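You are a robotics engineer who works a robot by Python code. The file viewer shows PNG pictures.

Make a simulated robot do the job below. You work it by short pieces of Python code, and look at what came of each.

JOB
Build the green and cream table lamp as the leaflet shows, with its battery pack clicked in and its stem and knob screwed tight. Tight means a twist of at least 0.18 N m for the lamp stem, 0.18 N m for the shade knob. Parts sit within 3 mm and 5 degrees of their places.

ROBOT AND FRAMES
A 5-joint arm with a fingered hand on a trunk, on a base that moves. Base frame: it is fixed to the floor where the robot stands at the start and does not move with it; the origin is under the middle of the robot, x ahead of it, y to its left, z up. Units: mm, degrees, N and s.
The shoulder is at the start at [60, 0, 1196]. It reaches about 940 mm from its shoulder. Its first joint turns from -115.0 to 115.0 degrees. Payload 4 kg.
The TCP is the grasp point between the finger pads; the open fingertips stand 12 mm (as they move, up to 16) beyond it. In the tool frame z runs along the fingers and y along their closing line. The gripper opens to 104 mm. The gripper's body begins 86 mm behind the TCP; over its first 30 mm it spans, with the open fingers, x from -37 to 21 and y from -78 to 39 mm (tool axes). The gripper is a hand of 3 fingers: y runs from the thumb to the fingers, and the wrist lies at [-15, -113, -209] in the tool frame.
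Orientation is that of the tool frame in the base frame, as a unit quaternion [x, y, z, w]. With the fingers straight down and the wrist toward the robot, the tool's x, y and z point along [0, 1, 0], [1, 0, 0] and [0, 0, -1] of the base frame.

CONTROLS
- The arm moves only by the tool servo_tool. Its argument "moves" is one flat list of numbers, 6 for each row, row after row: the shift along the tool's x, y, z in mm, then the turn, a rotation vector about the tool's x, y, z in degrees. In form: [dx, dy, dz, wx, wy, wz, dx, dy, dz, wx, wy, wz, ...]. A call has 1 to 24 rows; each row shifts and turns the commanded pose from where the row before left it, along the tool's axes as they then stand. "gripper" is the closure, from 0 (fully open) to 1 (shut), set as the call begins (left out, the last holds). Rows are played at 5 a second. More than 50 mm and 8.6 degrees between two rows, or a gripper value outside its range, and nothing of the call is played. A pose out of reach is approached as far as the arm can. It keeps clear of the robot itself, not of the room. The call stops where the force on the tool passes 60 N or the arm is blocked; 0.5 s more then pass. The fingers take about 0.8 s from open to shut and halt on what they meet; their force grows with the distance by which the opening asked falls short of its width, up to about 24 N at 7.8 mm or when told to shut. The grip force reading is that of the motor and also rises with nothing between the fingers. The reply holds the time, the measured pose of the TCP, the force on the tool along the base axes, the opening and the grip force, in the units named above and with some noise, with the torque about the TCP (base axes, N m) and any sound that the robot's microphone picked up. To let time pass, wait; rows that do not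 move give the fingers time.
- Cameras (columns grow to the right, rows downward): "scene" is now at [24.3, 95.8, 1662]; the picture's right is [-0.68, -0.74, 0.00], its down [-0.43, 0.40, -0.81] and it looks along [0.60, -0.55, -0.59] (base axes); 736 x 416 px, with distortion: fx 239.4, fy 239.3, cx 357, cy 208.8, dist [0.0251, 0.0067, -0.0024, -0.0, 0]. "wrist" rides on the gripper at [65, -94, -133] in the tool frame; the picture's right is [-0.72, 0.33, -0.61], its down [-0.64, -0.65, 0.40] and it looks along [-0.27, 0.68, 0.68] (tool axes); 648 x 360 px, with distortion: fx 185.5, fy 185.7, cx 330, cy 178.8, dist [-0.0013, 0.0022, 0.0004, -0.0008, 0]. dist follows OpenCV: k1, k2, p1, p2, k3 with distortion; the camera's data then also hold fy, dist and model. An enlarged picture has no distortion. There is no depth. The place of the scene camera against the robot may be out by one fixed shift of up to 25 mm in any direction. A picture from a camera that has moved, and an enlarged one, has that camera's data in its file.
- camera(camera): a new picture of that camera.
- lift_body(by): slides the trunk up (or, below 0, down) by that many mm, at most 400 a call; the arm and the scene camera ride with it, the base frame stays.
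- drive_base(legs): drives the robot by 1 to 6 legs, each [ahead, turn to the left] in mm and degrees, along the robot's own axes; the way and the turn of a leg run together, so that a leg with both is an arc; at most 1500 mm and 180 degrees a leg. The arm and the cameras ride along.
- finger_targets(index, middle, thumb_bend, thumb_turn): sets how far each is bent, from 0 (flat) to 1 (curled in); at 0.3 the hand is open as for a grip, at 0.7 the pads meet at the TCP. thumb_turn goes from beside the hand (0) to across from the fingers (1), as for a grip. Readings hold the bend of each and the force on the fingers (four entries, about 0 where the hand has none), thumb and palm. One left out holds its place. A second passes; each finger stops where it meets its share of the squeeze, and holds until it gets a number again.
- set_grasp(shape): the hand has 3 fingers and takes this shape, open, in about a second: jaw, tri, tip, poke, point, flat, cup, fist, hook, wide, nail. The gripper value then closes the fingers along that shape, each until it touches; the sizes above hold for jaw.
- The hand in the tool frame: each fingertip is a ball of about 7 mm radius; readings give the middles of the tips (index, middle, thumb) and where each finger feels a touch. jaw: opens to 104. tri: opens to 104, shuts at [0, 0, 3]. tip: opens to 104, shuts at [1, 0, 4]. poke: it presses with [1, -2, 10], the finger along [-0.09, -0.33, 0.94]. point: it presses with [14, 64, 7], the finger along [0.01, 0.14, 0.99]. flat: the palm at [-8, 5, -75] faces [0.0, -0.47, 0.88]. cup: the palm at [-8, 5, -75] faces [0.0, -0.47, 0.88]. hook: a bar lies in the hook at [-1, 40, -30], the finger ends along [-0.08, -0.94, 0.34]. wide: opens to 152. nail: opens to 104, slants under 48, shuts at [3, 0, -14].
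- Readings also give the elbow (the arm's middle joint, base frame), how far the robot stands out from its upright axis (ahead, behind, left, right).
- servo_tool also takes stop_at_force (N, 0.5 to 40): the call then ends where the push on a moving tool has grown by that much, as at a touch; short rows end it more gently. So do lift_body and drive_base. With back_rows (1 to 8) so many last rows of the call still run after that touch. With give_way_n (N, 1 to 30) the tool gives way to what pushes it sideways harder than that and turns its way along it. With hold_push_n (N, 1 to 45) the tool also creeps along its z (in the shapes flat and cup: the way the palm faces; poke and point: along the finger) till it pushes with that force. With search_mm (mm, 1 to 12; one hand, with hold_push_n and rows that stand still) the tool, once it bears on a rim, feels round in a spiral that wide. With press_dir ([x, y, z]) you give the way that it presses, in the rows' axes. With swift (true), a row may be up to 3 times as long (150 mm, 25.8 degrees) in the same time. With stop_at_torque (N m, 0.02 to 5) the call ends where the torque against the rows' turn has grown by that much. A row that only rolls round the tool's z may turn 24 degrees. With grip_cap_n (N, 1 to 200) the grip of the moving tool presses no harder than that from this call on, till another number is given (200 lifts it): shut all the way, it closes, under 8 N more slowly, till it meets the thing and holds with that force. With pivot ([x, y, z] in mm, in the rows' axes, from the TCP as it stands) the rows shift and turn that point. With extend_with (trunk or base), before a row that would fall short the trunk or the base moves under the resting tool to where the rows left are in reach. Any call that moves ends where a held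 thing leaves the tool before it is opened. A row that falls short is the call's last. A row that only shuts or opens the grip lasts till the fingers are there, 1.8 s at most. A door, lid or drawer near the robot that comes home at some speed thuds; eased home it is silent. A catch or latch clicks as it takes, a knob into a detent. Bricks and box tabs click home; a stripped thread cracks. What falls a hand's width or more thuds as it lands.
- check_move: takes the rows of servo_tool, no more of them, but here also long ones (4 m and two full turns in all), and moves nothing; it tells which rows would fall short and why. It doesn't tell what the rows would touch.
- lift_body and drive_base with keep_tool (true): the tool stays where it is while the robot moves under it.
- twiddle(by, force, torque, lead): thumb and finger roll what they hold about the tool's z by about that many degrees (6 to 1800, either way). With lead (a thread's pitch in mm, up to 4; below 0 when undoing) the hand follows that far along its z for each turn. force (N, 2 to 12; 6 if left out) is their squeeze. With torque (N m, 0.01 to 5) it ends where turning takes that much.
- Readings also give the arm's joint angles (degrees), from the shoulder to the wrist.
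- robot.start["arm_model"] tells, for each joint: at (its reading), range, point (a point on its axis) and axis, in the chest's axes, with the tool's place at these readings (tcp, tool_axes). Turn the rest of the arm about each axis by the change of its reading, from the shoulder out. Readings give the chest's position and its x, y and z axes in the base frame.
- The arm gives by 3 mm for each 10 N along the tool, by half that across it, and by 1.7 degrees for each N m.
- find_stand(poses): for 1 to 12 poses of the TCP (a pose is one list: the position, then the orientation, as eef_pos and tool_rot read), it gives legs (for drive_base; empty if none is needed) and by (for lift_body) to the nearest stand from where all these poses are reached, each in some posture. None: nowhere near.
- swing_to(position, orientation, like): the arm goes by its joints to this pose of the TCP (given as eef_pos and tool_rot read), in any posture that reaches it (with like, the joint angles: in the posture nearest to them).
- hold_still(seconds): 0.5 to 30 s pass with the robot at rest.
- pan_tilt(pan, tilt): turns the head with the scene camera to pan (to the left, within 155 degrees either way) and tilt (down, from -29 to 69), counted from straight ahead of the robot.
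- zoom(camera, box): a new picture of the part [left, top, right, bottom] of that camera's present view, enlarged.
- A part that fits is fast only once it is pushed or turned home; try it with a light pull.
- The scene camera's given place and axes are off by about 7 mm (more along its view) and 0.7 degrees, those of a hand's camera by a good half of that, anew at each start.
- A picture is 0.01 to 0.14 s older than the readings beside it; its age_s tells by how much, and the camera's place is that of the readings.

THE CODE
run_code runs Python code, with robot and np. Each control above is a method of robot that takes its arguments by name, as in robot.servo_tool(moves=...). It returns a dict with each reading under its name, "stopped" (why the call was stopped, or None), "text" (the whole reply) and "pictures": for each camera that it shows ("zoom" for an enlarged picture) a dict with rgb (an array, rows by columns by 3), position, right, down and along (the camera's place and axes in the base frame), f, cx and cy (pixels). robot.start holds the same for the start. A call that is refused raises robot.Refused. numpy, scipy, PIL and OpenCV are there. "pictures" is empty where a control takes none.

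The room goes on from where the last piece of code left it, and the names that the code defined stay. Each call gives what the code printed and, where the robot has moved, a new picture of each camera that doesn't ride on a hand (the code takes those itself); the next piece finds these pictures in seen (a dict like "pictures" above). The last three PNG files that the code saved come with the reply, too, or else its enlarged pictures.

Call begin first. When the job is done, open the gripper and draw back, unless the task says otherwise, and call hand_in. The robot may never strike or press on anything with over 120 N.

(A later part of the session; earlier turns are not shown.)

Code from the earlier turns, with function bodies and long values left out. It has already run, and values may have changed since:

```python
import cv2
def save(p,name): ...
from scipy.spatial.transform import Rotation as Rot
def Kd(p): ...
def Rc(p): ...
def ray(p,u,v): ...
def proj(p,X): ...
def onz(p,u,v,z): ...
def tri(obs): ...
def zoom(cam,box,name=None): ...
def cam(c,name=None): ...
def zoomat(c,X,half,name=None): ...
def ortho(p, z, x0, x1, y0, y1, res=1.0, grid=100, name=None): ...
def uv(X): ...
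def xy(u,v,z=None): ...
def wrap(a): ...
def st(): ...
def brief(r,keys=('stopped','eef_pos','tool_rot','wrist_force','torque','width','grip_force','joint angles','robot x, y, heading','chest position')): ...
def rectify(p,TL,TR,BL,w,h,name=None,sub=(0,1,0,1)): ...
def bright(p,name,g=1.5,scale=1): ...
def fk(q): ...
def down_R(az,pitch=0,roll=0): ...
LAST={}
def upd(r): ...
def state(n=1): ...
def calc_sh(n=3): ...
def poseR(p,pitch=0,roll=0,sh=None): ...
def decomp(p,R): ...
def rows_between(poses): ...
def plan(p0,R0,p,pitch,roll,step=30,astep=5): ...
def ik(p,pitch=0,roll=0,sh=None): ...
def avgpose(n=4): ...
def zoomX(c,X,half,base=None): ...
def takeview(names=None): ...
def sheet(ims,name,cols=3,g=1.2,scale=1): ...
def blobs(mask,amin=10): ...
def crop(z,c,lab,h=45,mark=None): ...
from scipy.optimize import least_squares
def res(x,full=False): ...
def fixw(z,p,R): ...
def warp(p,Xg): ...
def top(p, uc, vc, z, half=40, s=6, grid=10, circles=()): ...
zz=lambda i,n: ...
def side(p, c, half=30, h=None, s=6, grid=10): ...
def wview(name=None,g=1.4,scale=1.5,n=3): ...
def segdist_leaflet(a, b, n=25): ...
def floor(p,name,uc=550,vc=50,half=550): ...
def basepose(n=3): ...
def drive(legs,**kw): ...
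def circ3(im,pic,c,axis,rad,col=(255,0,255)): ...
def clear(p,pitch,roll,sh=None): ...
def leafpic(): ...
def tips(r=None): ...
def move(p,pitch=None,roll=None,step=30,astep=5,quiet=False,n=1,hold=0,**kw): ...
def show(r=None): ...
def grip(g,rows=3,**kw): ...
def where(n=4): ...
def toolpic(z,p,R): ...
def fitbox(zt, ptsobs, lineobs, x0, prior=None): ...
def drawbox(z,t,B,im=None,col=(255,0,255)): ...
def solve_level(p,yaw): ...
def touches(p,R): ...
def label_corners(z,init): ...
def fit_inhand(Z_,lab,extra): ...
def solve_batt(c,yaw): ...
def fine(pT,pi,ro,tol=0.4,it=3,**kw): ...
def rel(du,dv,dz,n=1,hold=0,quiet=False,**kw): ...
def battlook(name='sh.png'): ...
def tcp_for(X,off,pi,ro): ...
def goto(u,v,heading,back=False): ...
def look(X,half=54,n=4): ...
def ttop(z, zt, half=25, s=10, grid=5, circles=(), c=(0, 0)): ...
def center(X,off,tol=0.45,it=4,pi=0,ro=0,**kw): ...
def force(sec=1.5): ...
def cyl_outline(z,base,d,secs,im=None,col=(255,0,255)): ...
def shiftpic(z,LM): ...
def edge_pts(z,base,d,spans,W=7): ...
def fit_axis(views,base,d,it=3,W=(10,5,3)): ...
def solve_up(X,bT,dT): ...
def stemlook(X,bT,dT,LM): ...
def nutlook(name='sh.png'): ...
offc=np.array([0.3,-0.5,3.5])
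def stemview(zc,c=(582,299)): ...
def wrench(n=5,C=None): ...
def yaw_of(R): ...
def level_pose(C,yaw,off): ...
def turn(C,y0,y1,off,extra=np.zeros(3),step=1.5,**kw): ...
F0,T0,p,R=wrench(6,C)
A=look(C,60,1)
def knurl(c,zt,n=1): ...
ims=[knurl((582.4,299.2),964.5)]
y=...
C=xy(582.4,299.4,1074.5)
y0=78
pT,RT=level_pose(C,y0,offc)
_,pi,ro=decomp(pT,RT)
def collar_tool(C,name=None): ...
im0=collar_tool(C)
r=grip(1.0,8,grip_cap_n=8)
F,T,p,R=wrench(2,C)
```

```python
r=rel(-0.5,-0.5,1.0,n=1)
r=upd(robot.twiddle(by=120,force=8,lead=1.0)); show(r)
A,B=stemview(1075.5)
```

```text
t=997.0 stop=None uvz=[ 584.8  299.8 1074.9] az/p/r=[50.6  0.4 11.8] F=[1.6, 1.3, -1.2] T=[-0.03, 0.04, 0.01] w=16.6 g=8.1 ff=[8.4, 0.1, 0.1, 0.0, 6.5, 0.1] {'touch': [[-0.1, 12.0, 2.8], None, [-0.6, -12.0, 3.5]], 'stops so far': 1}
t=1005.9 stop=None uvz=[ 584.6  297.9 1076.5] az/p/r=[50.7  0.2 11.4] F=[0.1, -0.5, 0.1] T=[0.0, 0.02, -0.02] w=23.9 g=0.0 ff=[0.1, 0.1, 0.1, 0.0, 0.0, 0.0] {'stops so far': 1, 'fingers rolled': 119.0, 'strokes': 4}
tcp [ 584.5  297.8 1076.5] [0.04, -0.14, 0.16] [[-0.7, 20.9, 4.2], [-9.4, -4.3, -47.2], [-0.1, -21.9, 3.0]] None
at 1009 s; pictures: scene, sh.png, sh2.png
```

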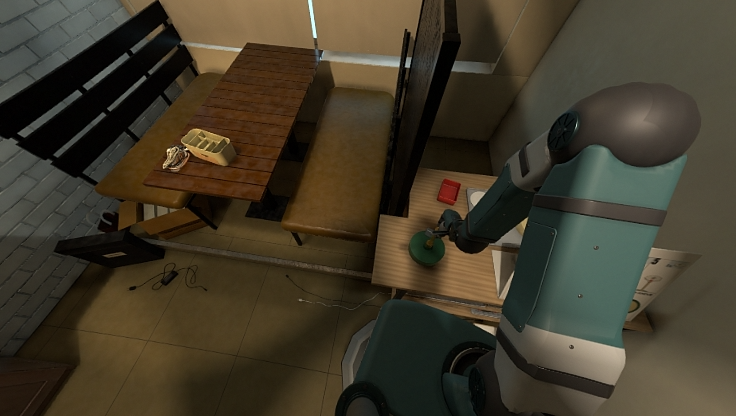

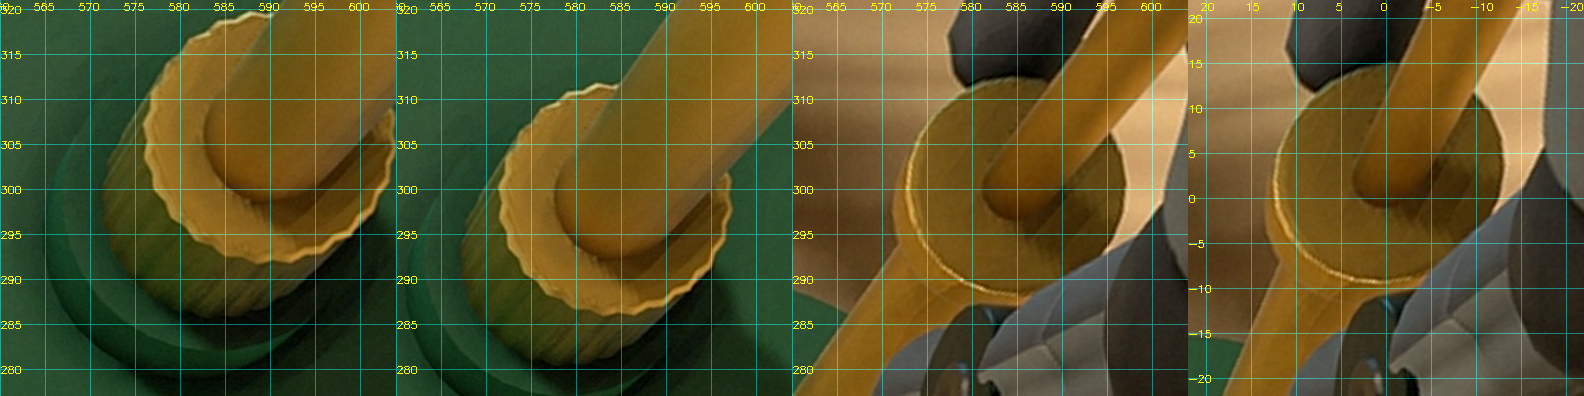

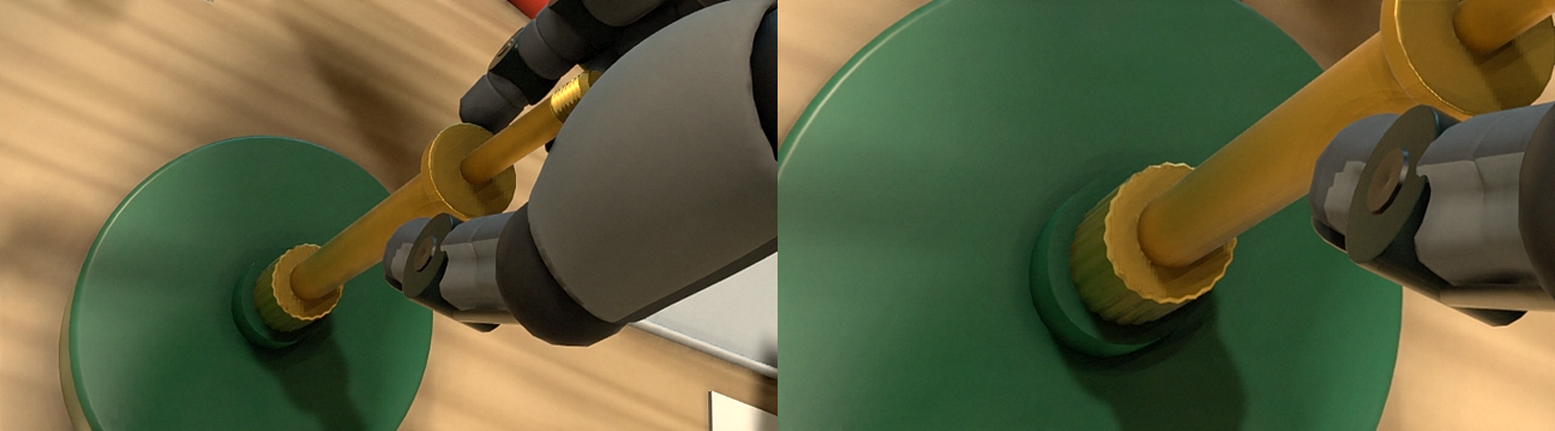

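```python
C=xy(584.2,299.5,1072.6)
def goto_level(C,y0,off,it=3,tol=0.9):
    for i in range(it):
        pT,RT=level_pose(C,y0,off); _,pi,ro=decomp(pT,RT)
        p,R=state(3); e=C-(p+R@off)
        if np.abs(uv(e)).max()<tol and abs(yaw_of(R)-y0)<1: break
        rows=plan(p,R,pT,pi,ro,3,3); r=upd(robot.servo_tool(moves=[float(x) for row in rows for x in row],stop_at_force=4))
        if r['stopped']: show(r)
    p,R=state(2); print('pinch at',uv(p+R@off),round(yaw_of(R),1),LAST.get('touch')); return p,R
def wrist_turn(C,y0,off,nsteps,cap=14,dy=3,Tmax=0.24,pics=None,extra=np.zeros(3)):
    r=upd(robot.servo_tool(moves=[0.]*60,gripper=1.0,grip_cap_n=cap)); y=y0; log=[]
    for k in range(nsteps+1):
        if k: r=turn(C,y,y-dy,off,extra=extra); y-=dy
        F,T,p,R=wrench(4,C); log.append(T[2])
        print(r['stopped'],round(yaw_of(R),1),'F',F.round(1).tolist(),'Tz %.3f'%T[2],uv(p+R@off),LAST['finger forces'],LAST['fingertips'][0],LAST['fingertips'][2],LAST.get('touch'),LAST.get('heard',''))
        if pics is not None: pics.append(knurl(tuple(uv(C)[:2]),962))
        if T[2]>Tmax or np.linalg.norm(F[:2])>8 or abs(F[2])>20: break
    return y,log
r=grip(0.62,3)
p,R=goto_level(C,78,offc)
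ims=[]; y,log=wrist_turn(C,78,offc,4,pics=ims); sheet(ims,'sh.png',cols=5,g=1.7)
```

```text
t=1015.1 stop=None uvz=[ 583.7  297.1 1075. ] az/p/r=[50.8  0.1 11.4] F=[-0.1, 0.5, -0.6] T=[0.0, 0.02, 0.0] w=34.1 g=0.1 ff=[0.0, 0.0, 0.0, 0.0, 0.0, 0.0] {'mean force': [0.11, 0.02, -0.06], 'stops so far': 1}
pinch at [ 584.2  301.2 1072.1] 78.2 None
None 78.2 F [-0.1, -0.4, -0.0] Tz -0.013 [ 584.   301.3 1072.3] [5.0, 0.0, 0.1, 0.0, 5.4, 0.0] [0.0, 16.1, 3.8] [-0.4, -19.4, 2.7] [[-0.2, 10.1, 4.0], None, [0.4, -13.5, 2.7]] 
None 75.2 F [-1.7, 0.8, -0.0] Tz -0.011 [ 584.2  301.  1072.7] [5.8, 0.0, 0.1, 0.0, 5.2, 0.1] [0.0, 16.1, 3.8] [-0.4, -17.9, 2.4] [[-1.1, 10.5, 4.7], None, [-0.9, -12.8, 2.0]] 
None 72.5 F [-1.8, 1.5, -0.0] Tz 0.026 [ 584.4  300.2 1072.2] [10.4, 0.0, 0.1, 0.0, 9.6, 0.0] [1.2, 14.4, 4.4] [0.2, -17.4, 3.1] [[-0.4, 10.5, 2.4], None, [-1.7, -13.3, 3.3]] 
None 69.1 F [-1.1, -0.4, -0.1] Tz 0.013 [ 584.2  300.6 1072.9] [5.4, 0.0, 0.0, 0.0, 5.6, 0.0] [0.4, 14.4, 3.8] [0.2, -19.2, 3.7] [[0.6, 10.4, 3.5], None, [-1.0, -12.3, 3.3]] 
None 66.2 F [-1.2, 1.2, 0.0] Tz 0.060 [ 584.2  300.2 1072.5] [12.2, 0.0, 0.0, 0.0, 11.4, 0.0] [0.0, 15.3, 3.8] [-0.2, -17.3, 2.8] [[-1.3, 11.2, 2.9], None, [0.7, -11.1, 3.2]]
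at 1042 s; pictures: scene, sh.png
```

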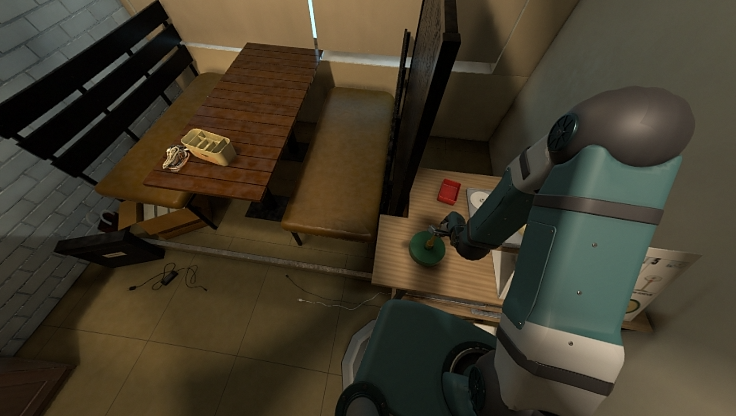

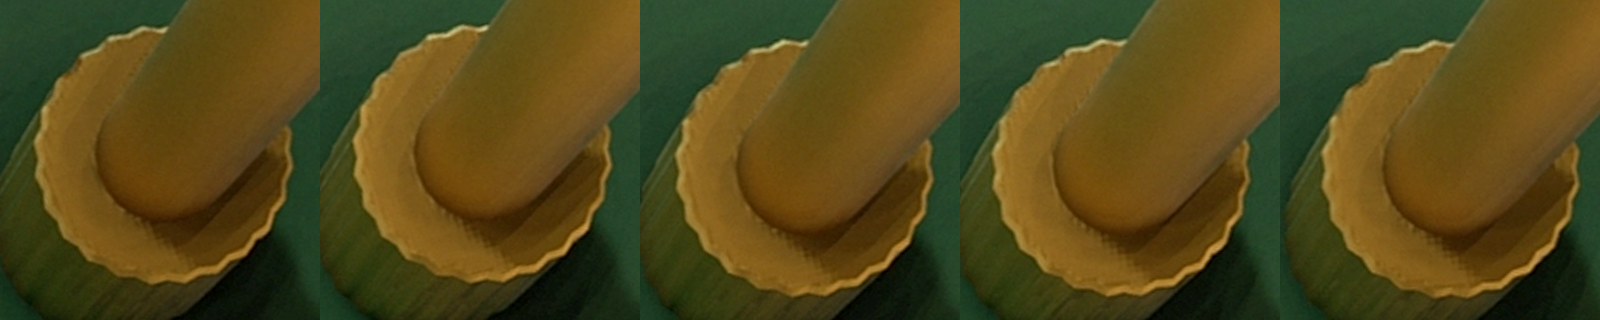

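```python
def wrist_turn(C,y0,off,nsteps,cap=200,dy=3,Tmax=0.24,pics=None,extra=np.zeros(3),step=1.5,zk=962,g=1.0):
    r=upd(robot.servo_tool(moves=[0.]*42,gripper=g,grip_cap_n=cap)); y=y0; log=[]
    for k in range(nsteps+1):
        if k: r=turn(C,y,y-dy,off,extra=extra,step=step); y-=dy
        Ti=r['torque'][2]
        F,T,p,R=wrench(2,C); log.append((Ti,T[2]))
        print(r['stopped'],round(yaw_of(R),1),'F',F.round(1).tolist(),'Tz now %.2f later %.3f'%(Ti,T[2]),uv(p+R@off),LAST['finger forces'],LAST['fingertips'][0],LAST['fingertips'][2],LAST.get('touch'),r.get('heard',''))
        if pics is not None:
            B=fixw(zoomX('wrist',np.array([C[0],C[1],zk]),54),p,R); pics.append(top(B,*uv(C)[:2],zk,16,10,0))
        if min(Ti,T[2])>Tmax or np.linalg.norm(F[:2])>8 or abs(F[2])>20: break
    return y,log
r=grip(0.62,4,grip_cap_n=200)
C=xy(584.2,300.2,1072.6)
p,R=goto_level(C,78,offc)
ims=[]; y,log=wrist_turn(C,78,offc,5,pics=ims); sheet(ims,'sh.png',cols=6,g=1.7)
```

```text
t=1044.1 stop=None uvz=[ 586.4  299.8 1077.6] az/p/r=[49.5  2.7 25. ] F=[0.3, -1.2, 1.6] T=[0.04, -0.02, 0.0] w=40.2 g=0.0 ff=[0.1, 0.0, 0.0, 0.0, 0.1, 0.1] {'mean force': [-0.17, 0.29, -0.1], 'stops so far': 1}
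pinch at [ 584.6  299.6 1073.8] 78.0 None
None 77.9 F [1.1, 4.6, 1.3] Tz now 0.03 later 0.035 [ 581.7  302.1 1074.4] [0.1, 5.1, 0.0, 0.0, 0.2, 0.1] [2.4, 6.0, 1.8] [9.0, 1.1, -1.4] [None, [-6.6, -5.0, -41.7], None] 
None 75.0 F [-2.4, 5.5, 1.6] Tz now 0.01 later -0.009 [ 583.8  301.1 1075. ] [0.1, 0.0, 0.1, 0.0, 0.5, 0.1] [2.0, 6.0, 2.7] [9.4, 0.6, -1.1] [None, None, [-0.1, -9.7, -24.0]] 
None 72.2 F [-2.6, 5.6, 2.2] Tz now -0.01 later 0.016 [ 583.9  300.9 1074.8] [0.1, 0.2, 0.0, 0.1, 0.9, 0.0] [2.0, 6.0, 2.7] [9.4, 0.6, -1.1] [None, None, [-1.8, -8.8, -24.4]] 
None 69.1 F [-2.9, 5.8, 2.6] Tz now -0.01 later 0.008 [ 584.2  300.5 1074.8] [0.0, 0.1, 0.1, 0.1, 1.2, 0.0] [2.0, 6.0, 2.7] [9.4, 0.6, -1.1] [None, None, [0.1, -9.1, -24.9]] 
None 66.1 F [-3.1, 5.4, 2.1] Tz now 0.00 later -0.022 [ 584.2  300.5 1075.1] [0.0, 0.1, 0.1, 0.0, 1.6, 0.0] [2.1, 3.9, 2.2] [9.4, 0.6, -1.1] [None, None, [0.2, -8.5, -24.8]] 
None 63.1 F [-3.3, 5.3, 2.0] Tz now -0.01 later 0.029 [ 585.5  300.2 1074.8] [0.1, 0.0, 0.1, 0.0, 2.0, 0.1] [2.1, 3.9, 2.2] [9.4, 0.6, -1.1] [None, None, [0.5, -9.4, -25.6]]
at 1066 s; pictures: scene, sh.png
```

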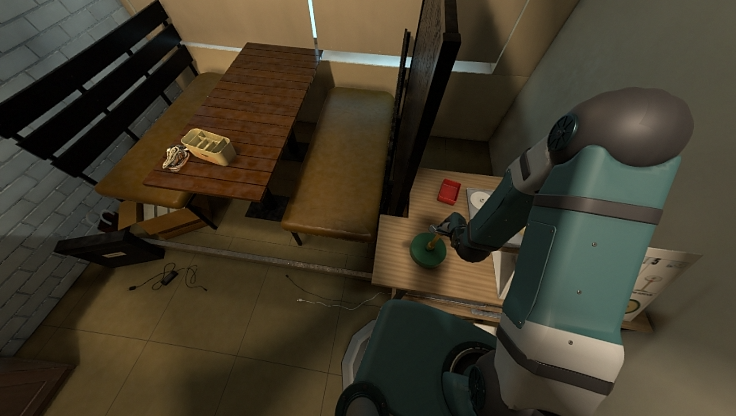

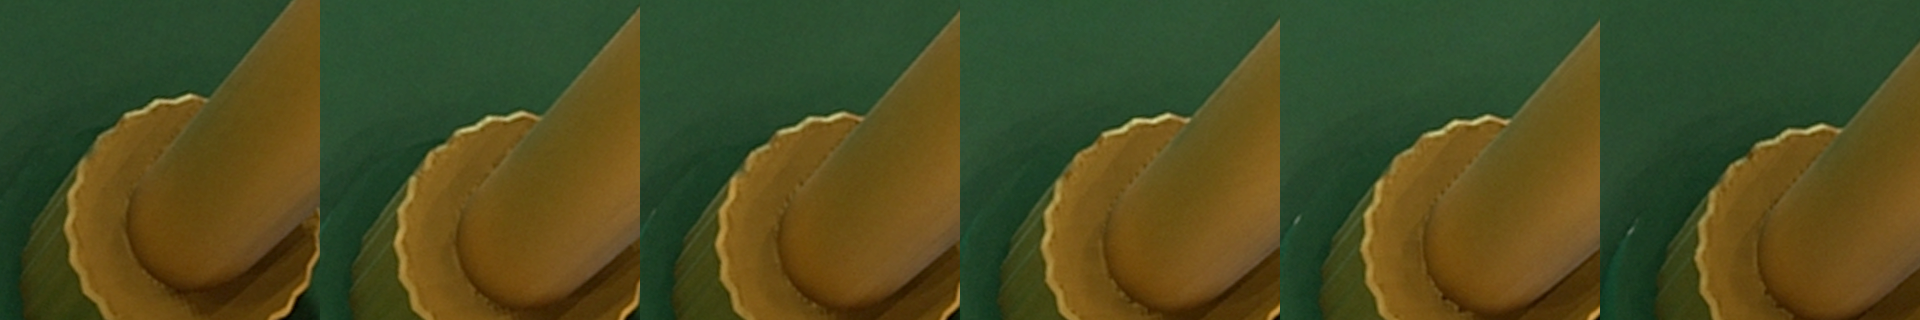

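```python
A=look(xy(585,295,1030),110,2); S_=zoomX('scene',xy(585,295,990),60)
p,R=A['pR']
sheet([A,S_],'sh2.png',cols=2,g=1.7,scale=1.2)
sheet([top(A,588,292,938,25,8,5),top(A,588,292,962,25,8,5),top(A,588,292,1075,25,8,5),top(A,588,292,924,80,2.5,20)],'sh.png',cols=4,g=1.8)
```

```text
at 1067 s; pictures: scene, sh2.png, sh.png
```

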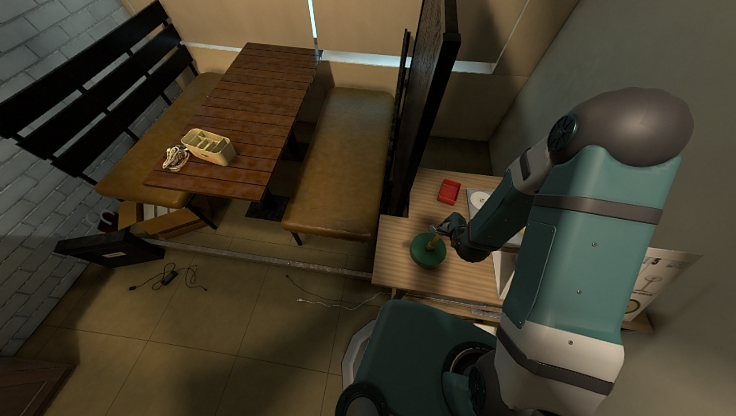

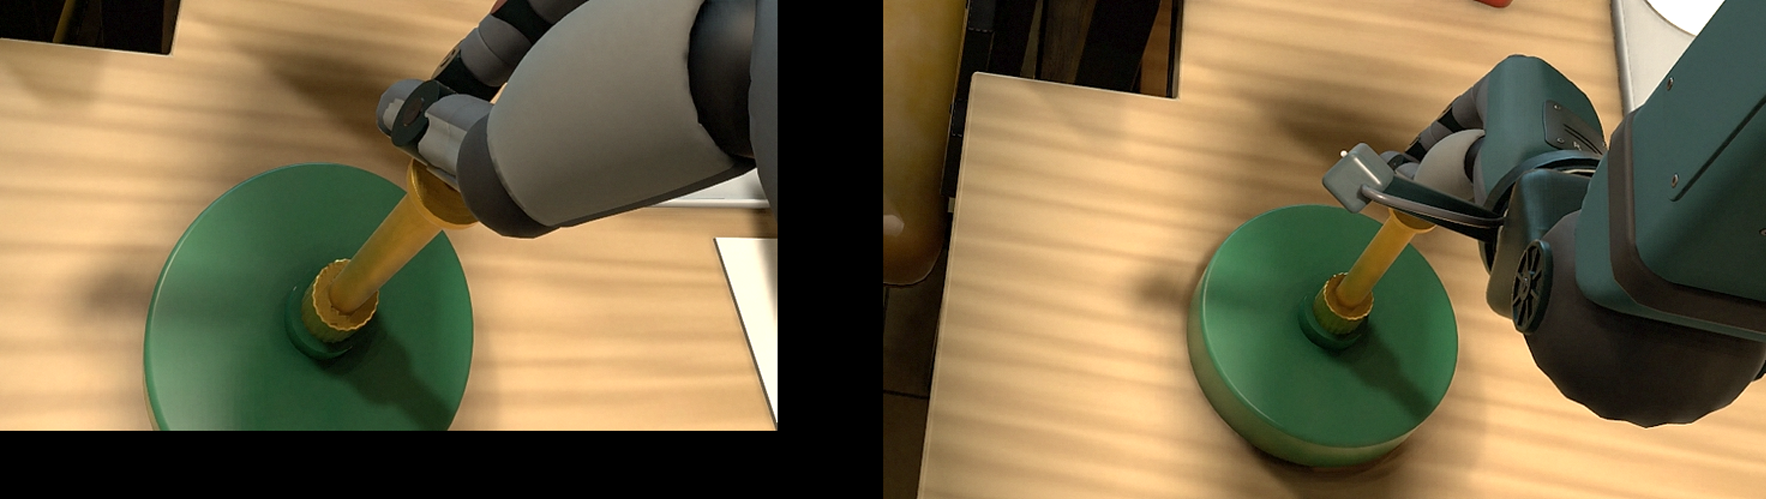

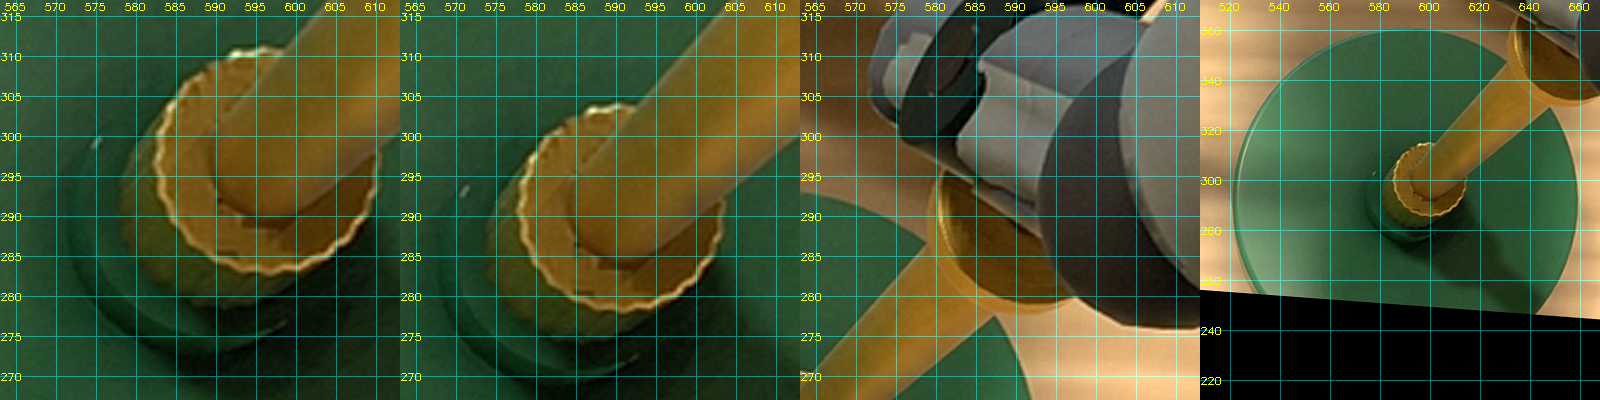

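```python
r=grip(0.45,6,grip_cap_n=10); print(r['fingertips'])
A=look(xy(590,292,1030),110,3); p,R=A['pR']; print(force(1).tolist())
sheet([top(A,590,292,938,25,8,5),top(A,590,292,961.5,25,8,5),top(A,590,292,1075,25,8,5),A],'sh.png',cols=2,g=1.8)
```

```text
t=1070.5 stop=None uvz=[ 584.7  301.1 1079.2] az/p/r=[49.4  3.7 29.3] F=[0.2, 0.5, 0.4] T=[0.02, 0.0, 0.0] w=57.8 g=0.0 ff=[0.1, 0.0, 0.0, 0.0, 0.1, 0.1] {'mean force': [0.22, 1.09, 0.36], 'stops so far': 1}
[[0.6, 36.4, 4.3], [-8.4, -4.2, -47.6], [0.1, -35.5, 2.8]]
[-0.21, 0.0, -0.14]
at 1073 s; pictures: scene, sh.png
```

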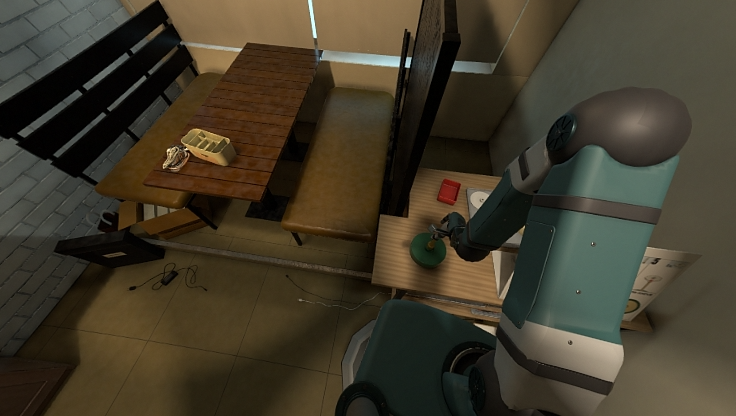

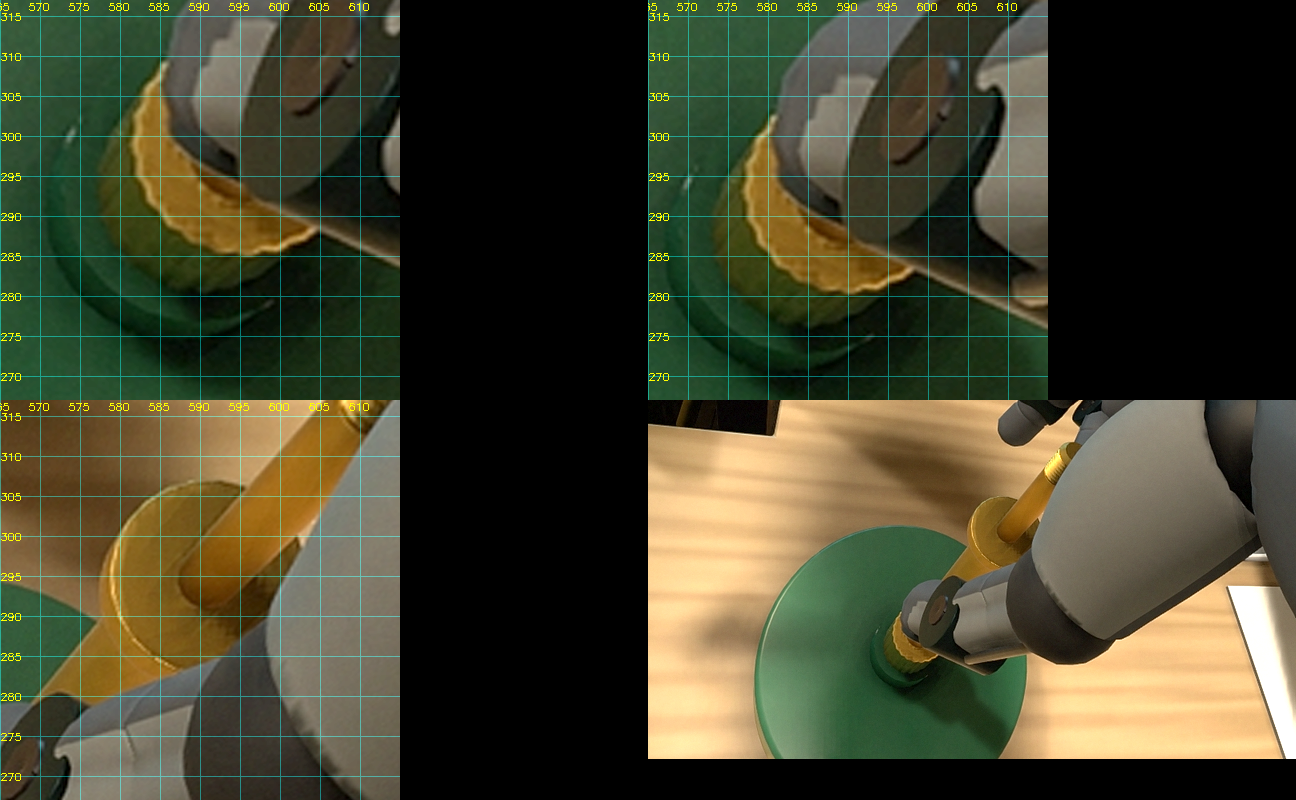

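```python
def knurl_phase(B,c,zt,N=24):
    s=10; im=top(B,c[0],c[1],zt,18,s,0).astype(np.float32); m=cv2.GaussianBlur(im[...,0]-im[...,1]*0.9,(0,0),1.0)
    g=cv2.GaussianBlur(im[...,0],(0,0),1.0)
    cc=np.array([180.,180.])
    th=np.radians(np.arange(125,330,0.5)); rr=np.arange(105,145,0.5)
    for it in range(4):
        X=(cc[0]+rr[None]*np.cos(th[:,None])).astype(np.float32); Y=(cc[1]-rr[None]*np.sin(th[:,None])).astype(np.float32)
        pr=cv2.remap(g,X,Y,cv2.INTER_LINEAR); dr=pr[:,:-4]-pr[:,4:]; re=rr[2:-2][np.argmax(dr,1)]
        Amat=np.c_[np.ones_like(th),np.cos(th),np.sin(th),np.cos(N*th),np.sin(N*th)]
        sol=least_squares(lambda x:Amat@x-re,[126,0,0,0,0],loss='cauchy',f_scale=1.0).x
        cc+=[sol[1],-sol[2]]
    return round(float(np.degrees(np.arctan2(sol[4],sol[3]))/N),1),round(float(np.hypot(sol[3],sol[4])),1),(np.array(c)+[(cc[0]-180)/s,-(cc[1]-180)/s]).round(1).tolist()
offc=np.array([1.3,-0.5,3.5])
C=xy(590.6,294.2,1073.0)
pT,RT=level_pose(C,63,offc); _,pi,ro=decomp(pT,RT)
r=move(pT,pi,ro,step=3,astep=3,n=3,stop_at_force=3)
p,R=goto_level(C,78,offc)
r=grip(0.62,3)
im0=collar_tool(C)
B=look(xy(590,294,960),54,3)
for N in (20,22,24,26,28,30): print(N,knurl_phase(B,(590,294),961.5,N))
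r=grip(1.0,8,grip_cap_n=7)
F,T,p,R=wrench(2,C); print('grip',F.round(2).tolist(),LAST['fingertips'],LAST['touch'],[None if t is None else uv(p+R@np.array(t)) for t in LAST['touch']])
sheet([im0,look(C,60,1)],'sh.png',cols=2,g=1.7)
```

```text
t=1075.7 stop=None uvz=[ 592.6  292.2 1072.6] az/p/r=[48.5  3.3 27.7] F=[-0.6, 0.1, 0.2] T=[-0.01, -0.01, -0.01] w=57.8 g=0.0 ff=[0.1, 0.0, 0.0, 0.0, 0.1, 0.0] {'stops so far': 1}
pinch at [ 590.8  293.5 1073.5] 77.9 None
t=1086.0 stop=None uvz=[ 592.5  293.7 1076.8] az/p/r=[49.7  0.1 10.2] F=[-0.4, -0.3, -0.3] T=[-0.02, -0.01, 0.02] w=39.5 g=0.1 ff=[0.0, 0.1, 0.0, 0.1, 0.0, 0.0] {'mean force': [-0.16, -0.1, 0.22], 'stops so far': 1}
collar top in tool (model) [1.8 0.2 2. ] pinch at [ 590.8  293.5 1073.5] None
20 (-6.7, 0.6, [589.2, 292.0])
22 (6.2, 0.4, [589.2, 292.0])
24 (1.6, 1.8, [589.2, 292.0])
26 (-1.5, 0.4, [589.2, 292.0])
28 (-4.4, 0.3, [589.2, 291.9])
30 (-5.6, 0.3, [589.2, 292.0])
t=1091.8 stop=None uvz=[ 592.6  293.4 1076.8] az/p/r=[49.6  0.2 10.1] F=[-0.1, -0.7, -0.8] T=[0.01, -0.03, -0.02] w=17.7 g=6.6 ff=[6.4, 0.0, 0.2, 0.1, 6.4, 0.0] {'mean force': [0.24, -0.37, 0.23], 'touch': [[1.1, 9.2, 4.0], None, [-0.1, -12.9, 3.4]], 'stops so far': 1}
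grip [0.33, -0.16, 0.12] [[-0.3, 15.0, 4.5], [-7.4, -2.3, -59.3], [-0.1, -18.3, 3.2]] [[0.9, 10.2, 4.2], None, [0.2, -12.4, 3.2]] [array([ 593.4,  303.7, 1072.7]), None, array([ 589.5,  281.4, 1073.7])]
at 1093 s; pictures: scene, sh.png
```

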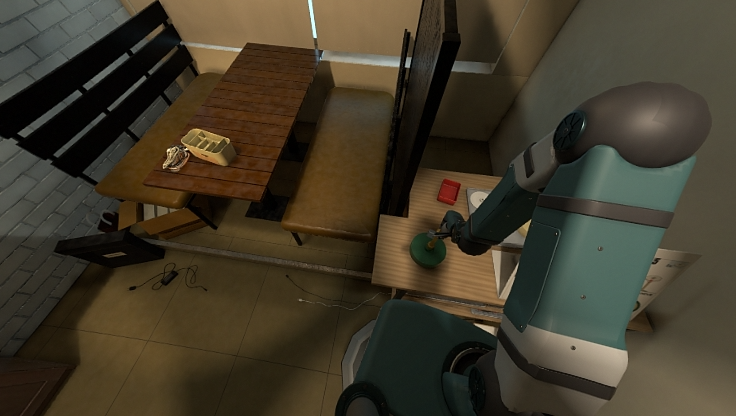

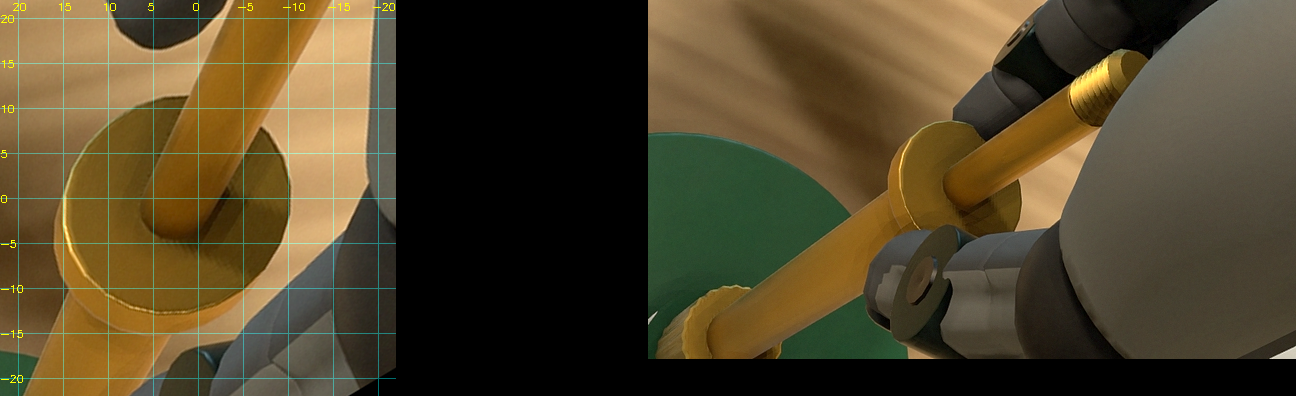

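```python
r=upd(robot.twiddle(by=120,force=12,lead=1.0)); print(r['text'])
A,B=stemview(1075.5,(590,293)); print(knurl_phase(B,(590,293),961.7))
```

```text
time: 1104.4
eef_pos: [650.2, -116.4, 1076.5]
tool_rot: [0.41, 0.91, 0.021, -0.049]
wrist_force: [-0.8, -1.7, 0.5]
mean force: [0.14, -1.26, 0.06]
torque: [0.01, -0.04, -0.01]
width: 16.3
grip_force: 9.2
shape: tip
bend: [0.64, 1.0, 0.62, 1.0]
finger forces: [8.2, 0.1, 0.1, 0.0, 8.9, 0.1]
fingertips: [[-0.2, 12.7, 4.2], [-8.6, -2.1, -59.0], [-0.6, -20.0, 3.0]]
touch: [[0.4, 9.6, 4.0], -, [-0.6, -15.0, 3.4]]
joint angles: [-11.9, 42.6, 0.0, 137.9, 0.0, -37.7, 10.1]
elbow: [567.6, -245.6, 1635.9]
trunk travel left (down, up): [-926.0, 64.0]
robot x, y, heading: [353.6, -478.3, 37.6]
stands out: [499.0, 286.0, 326.0, 326.0]
chest position: [354.1, -475.9, 1413.3]
chest axes: [[0.7916, 0.611, 0.0], [-0.611, 0.7916, 0.0], [0.0, 0.0, 1.0]]
head pan, tilt: [24.9, 60.1]
stops so far: 1
fingers rolled: 58.0
strokes: 2
stopped: the wrist has no room to roll
tcp [ 591.9  293.1 1076.5] [0.75, -1.21, 0.0] [[0.6, 13.8, 4.3], [-8.6, -2.1, -59.0], [-0.2, -20.0, 3.3]] [[0.9, 8.7, 4.8], None, [0.2, -14.4, 2.8]]
(-1.0, 1.8, [587.6, 290.7])
at 1107 s; pictures: scene, sh.png, sh2.png
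```

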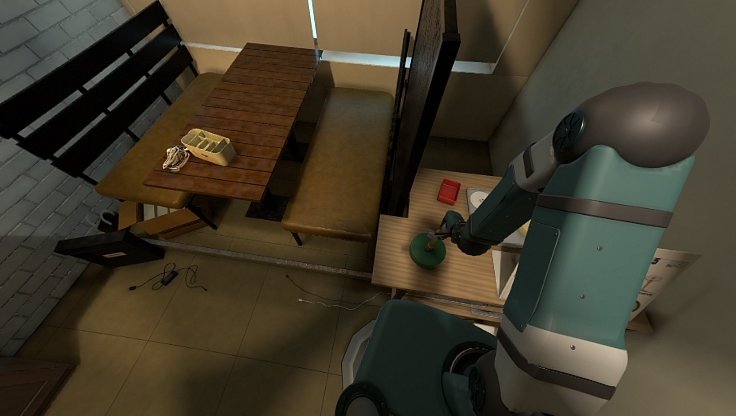

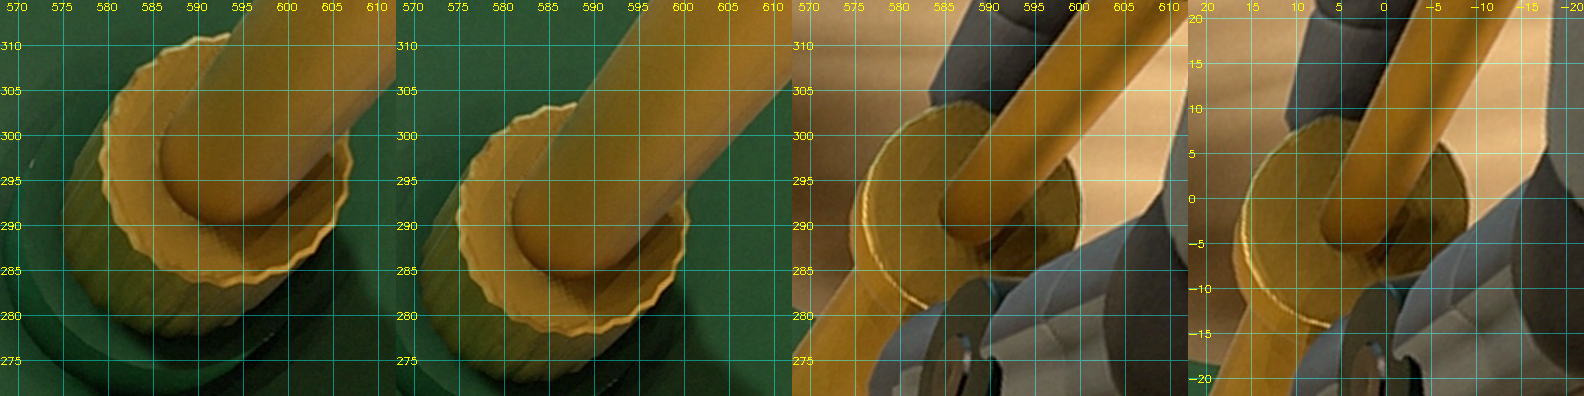

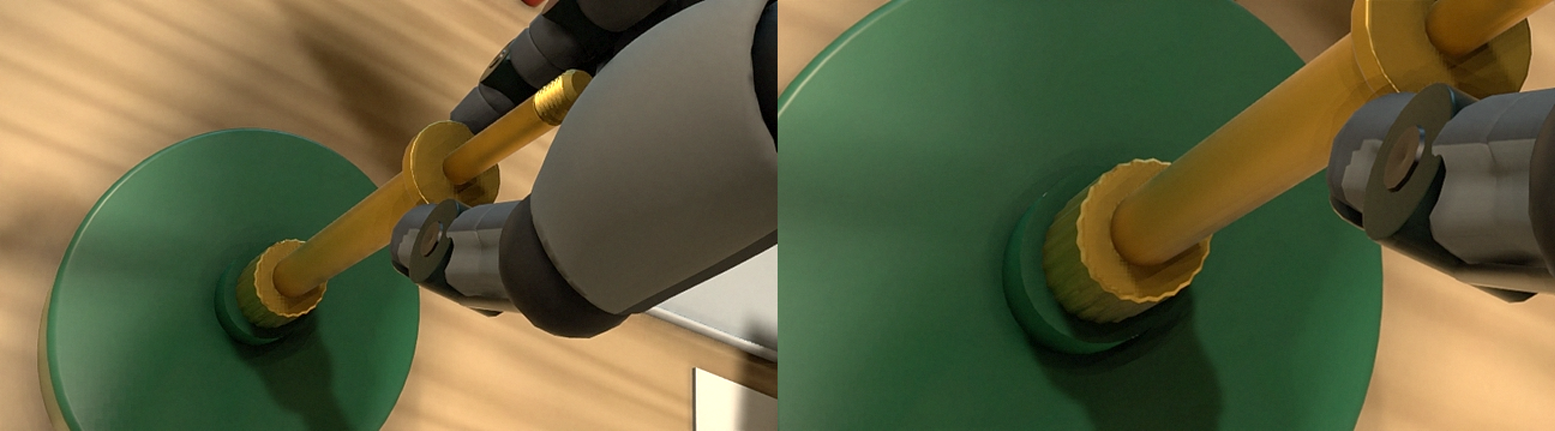

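```python
p,R=state(3); Cm=p+R@np.array([2.8,-2.8,3.8]); print('collar',uv(Cm))
grip(0.5,4,grip_cap_n=8)
print(LAST['fingertips'],LAST['width'])
rel(0,0,70,n=7,stop_at_force=3)
r=upd(robot.set_grasp(shape='jaw')); grip(0.55,4,grip_cap_n=8); print(LAST['fingertips'],LAST['width'])
A=look(xy(588.5,291.5,1075),70,3); p,R=A['pR']; B=fixw(zoomX('wrist',xy(588.5,291.5,960),54),p,R)
print(uv(p),decomp(p,R),yaw_of(R))
sheet([top(B,588.5,291.5,961.7,22,9,5),top(A,588.5,291.5,1075.5,22,9,5),top(A,588.5,291.5,1124.5,22,9,5)],'sh.png',cols=3,g=1.8); sheet([A,B],'sh2.png',cols=2,g=1.7,scale=1.2)
print(knurl_phase(B,(588.5,291.5),961.7))
```

```text
collar [ 588.3  291.  1072.9]
t=1110.7 stop=None uvz=[ 591.7  293.5 1076.6] az/p/r=[49.7  0.3 10.3] F=[-0.3, 0.7, 0.1] T=[0.01, 0.02, -0.01] w=52.8 g=0.1 ff=[0.1, 0.0, 0.1, 0.0, 0.2, 0.1] {'mean force': [-0.07, -0.42, -0.24], 'stops so far': 1}
[[0.2, 32.7, 4.0], [-8.6, -3.3, -46.0], [-0.2, -34.0, 3.3]] 52.8
t=1114.5 stop=None uvz=[ 591.3  294.2 1145.6] az/p/r=[49.8  0.3 10.3] F=[-0.3, 0.4, 0.3] T=[0.0, -0.04, 0.01] w=52.8 g=0.0 ff=[0.0, 0.0, 0.0, 0.0, 0.0, 0.0] {'stops so far': 1}
t=1117.5 stop=None uvz=[ 591.1  294.1 1145.5] az/p/r=[49.9  0.3 10.4] F=[0.1, 0.2, 0.4] T=[-0.06, -0.01, -0.01] w=46.4 g=0.0 ff=[0.1, 0.0, 0.0, 0.0, 0.0, 0.1] {'mean force': [-0.1, 0.23, -0.05], 'stops so far': 1}
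[[6.5, 30.0, 4.4], [-11.0, 29.8, 3.7], [0.3, -32.0, 2.6]] 46.4
[ 591.1  294.1 1145.5] (np.float64(49.865202442486655), np.float64(0.31867172143135036), np.float64(10.358348301419454)) 77.99816344832747
(-1.0, 1.8, [587.3, 290.9])
at 1119 s; pictures: scene, sh.png, sh2.png
```

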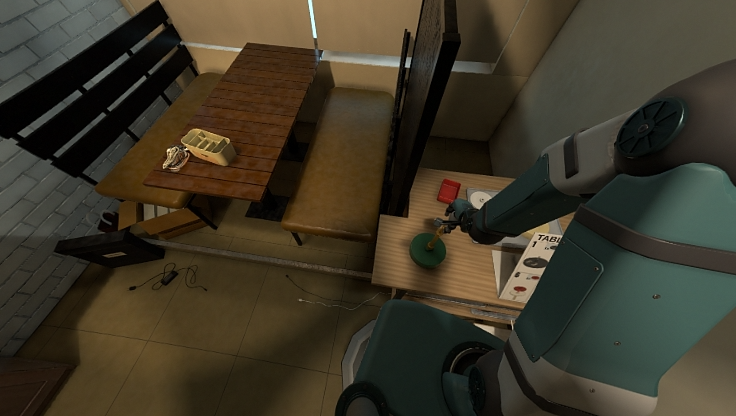

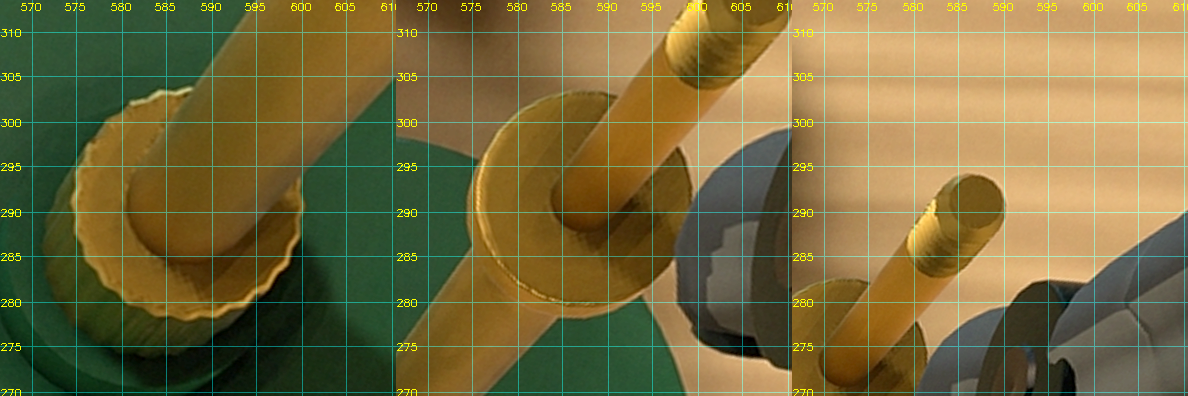

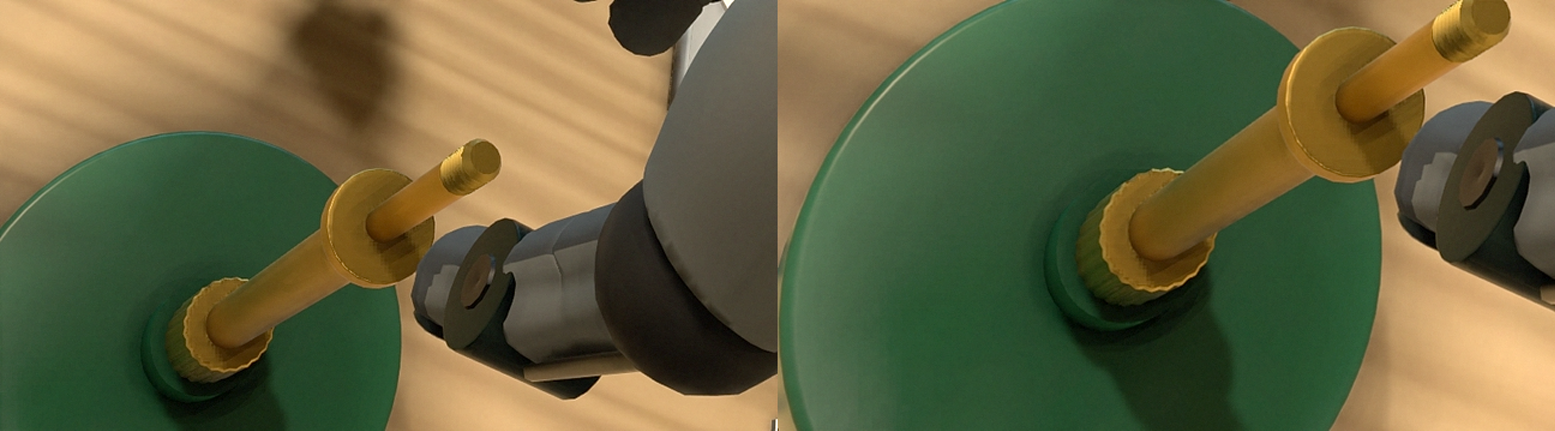

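```python
C=xy(587.7,291.4,1073.0); offc=np.array([-1.6,-1.5,3.2]); y0=92
pT,RT=level_pose(C,y0,offc); _,pi,ro=decomp(pT,RT); print(uv(pT),pi,ro,ik(pT,pi,ro)['q'])
move(pT+[0,0,68],pi,ro,step=10,astep=3)
move(pT+[0,0,6],pi,ro,step=8,stop_at_force=3)
goto_level(C,y0,offc)
im=collar_tool(C)
r=upd(robot.servo_tool(moves=[0.]*6*8,gripper=1.0,grip_cap_n=6)); show(r); print(LAST['fingertips'],LAST.get('touch'))
F,T,p,R=wrench(3,C); print(F,T,uv(p+R@offc),[None if t is None else uv(p+R@t) for t in LAST['touch']])
im2=collar_tool(C); sheet([im,im2],'sh.png',cols=2,g=1.7)
```

```text
[ 585.9  292.8 1076.1] 0.09289902854015963 -4.702796335794369 [ 42.1 137.6 -36.8]
t=1121.0 stop=None uvz=[ 585.9  293.2 1146. ] az/p/r=[51.8 -0.1 -4.8] F=[0.6, -0.2, -0.5] T=[0.02, -0.01, -0.03] w=46.4 g=0.0 ff=[0.0, 0.0, 0.1, 0.0, 0.1, 0.1] {'stops so far': 1}
t=1124.5 stop=None uvz=[ 584.3  293.3 1079.9] az/p/r=[52.1 -0.1 -4.2] F=[-0.1, -0.7, 0.0] T=[0.01, -0.01, 0.01] w=46.4 g=0.1 ff=[0.1, 0.0, 0.1, 0.0, 0.0, 0.0] {'stops so far': 1}
pinch at [ 587.2  290.9 1073.8] 91.8 None
collar top in tool (model) [-2.2 -1.   2. ] pinch at [ 587.2  290.9 1073.8] None
t=1133.9 stop=None uvz=[ 585.3  292.  1076.8] az/p/r=[51.9  0.  -4.4] F=[-1.8, -2.1, 0.0] T=[-0.04, 0.02, 0.0] w=16.2 g=3.7 ff=[1.9, 2.0, 0.1, 0.1, 5.0, 0.0] {'mean force': [-0.41, -0.35, 0.02], 'touch': [[3.7, 9.2, 4.2], [-7.6, 7.9, 4.4], [0.1, -12.8, 3.1]], 'stops so far': 1}
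[[5.9, 14.4, 4.0], [-10.8, 14.9, 4.3], [-0.6, -19.1, 2.0]] [[3.7, 9.2, 4.2], [-7.6, 7.9, 4.4], [0.1, -12.8, 3.1]]
[-0.2 -0.8  0. ] [0. 0. 0.] [ 587.1  290.6 1073.7] [array([ 582.3,  300.6, 1072.9]), array([ 594. ,  301.6, 1073.6]), array([ 586.2,  278.9, 1073.2])]
collar top in tool (model) [-2.3 -0.7  1.9] pinch at [ 587.1  290.6 1073.7] [[3.3, 9.5, 3.3], [-9.0, 10.0, 4.0], [-0.1, -13.4, 2.3]]
at 1137 s; pictures: scene, sh.png
```

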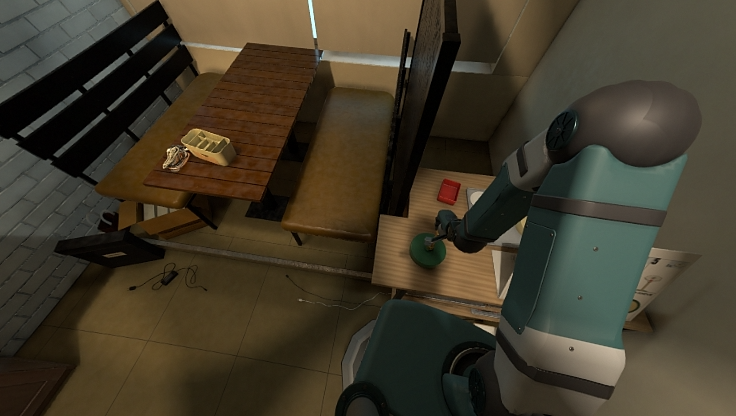

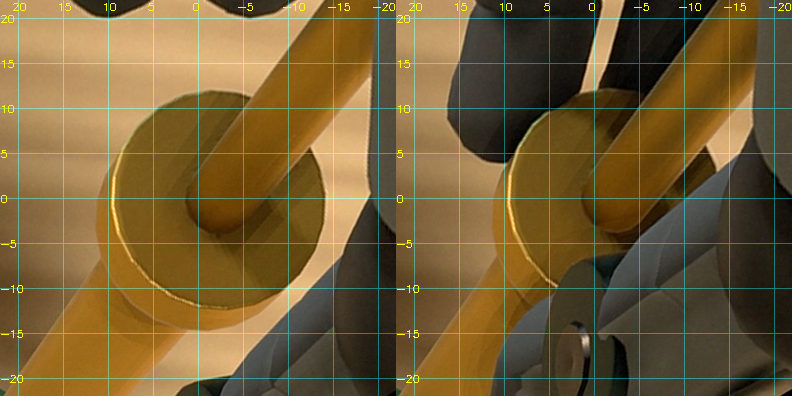

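```python
offc=np.array([-2.3,-0.8,3.6]); p,R=state(2); C=p+R@offc; print(uv(C),yaw_of(R))
pics=[]
y,log=wrist_turn(C,yaw_of(R),offc,5,cap=18,dy=3,Tmax=0.24,pics=pics)
sheet(pics,'sh.png',cols=6,g=1.8)
```

```text
[ 587.8  291.3 1073.3] 91.80345791250427
None 91.8 F [-2.9, -1.1, -0.1] Tz now -0.02 later 0.010 [ 588.4  291.8 1071.7] [9.7, 7.2, 0.1, 0.0, 16.5, 0.0] [5.2, 12.4, 4.3] [1.5, -17.4, 3.2] [[2.9, 8.6, 3.6], [-9.1, 9.6, 3.4], [-1.3, -13.2, 3.1]] 
None 89.2 F [-3.2, -0.8, 0.0] Tz now 0.05 later -0.004 [ 588.2  291.7 1071.5] [9.6, 8.3, 0.0, 0.1, 17.5, 0.0] [5.2, 12.4, 4.3] [0.2, -17.5, 3.3] [[3.0, 8.3, 4.1], [-9.0, 9.7, 4.3], [-1.4, -12.9, 2.3]] 
None 86.6 F [-5.1, -2.4, 0.5] Tz now 0.01 later 0.013 [ 588.   291.9 1071.5] [9.4, 8.1, 0.0, 0.1, 18.1, 0.0] [5.9, 12.2, 3.2] [-1.6, -17.0, 3.9] [[3.1, 7.1, 3.4], [-9.7, 9.5, 4.4], [-2.4, -12.8, 3.2]] 
None 83.4 F [-5.2, -1.1, 0.0] Tz now 0.07 later 0.080 [ 587.9  291.9 1071.5] [10.7, 8.2, 0.1, 0.1, 17.2, 0.1] [5.9, 11.6, 2.8] [-1.6, -17.0, 3.9] [[2.4, 8.3, 4.0], [-9.6, 10.7, 3.8], [-1.8, -11.4, 3.1]] 
None 80.5 F [-4.6, -1.5, -0.3] Tz now 0.07 later 0.101 [ 586.3  291.5 1071.9] [10.6, 8.6, 0.1, 0.0, 17.7, 0.0] [6.5, 11.6, 3.4] [0.3, -16.6, 3.4] [[3.3, 8.3, 2.6], [-8.5, 9.8, 3.7], [-1.3, -12.1, 3.1]] 
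None 77.4 F [-5.1, 2.3, 0.2] Tz now 0.10 later 0.060 [ 588.2  292.6 1072.7] [8.0, 8.8, 0.0, 0.1, 14.6, 0.0] [4.7, 10.8, 2.9] [3.1, -13.8, 2.5] [[1.6, 7.2, 3.1], [-9.8, 11.8, 3.6], [0.6, -9.5, 2.1]]
at 1149 s; pictures: scene, sh.png
```

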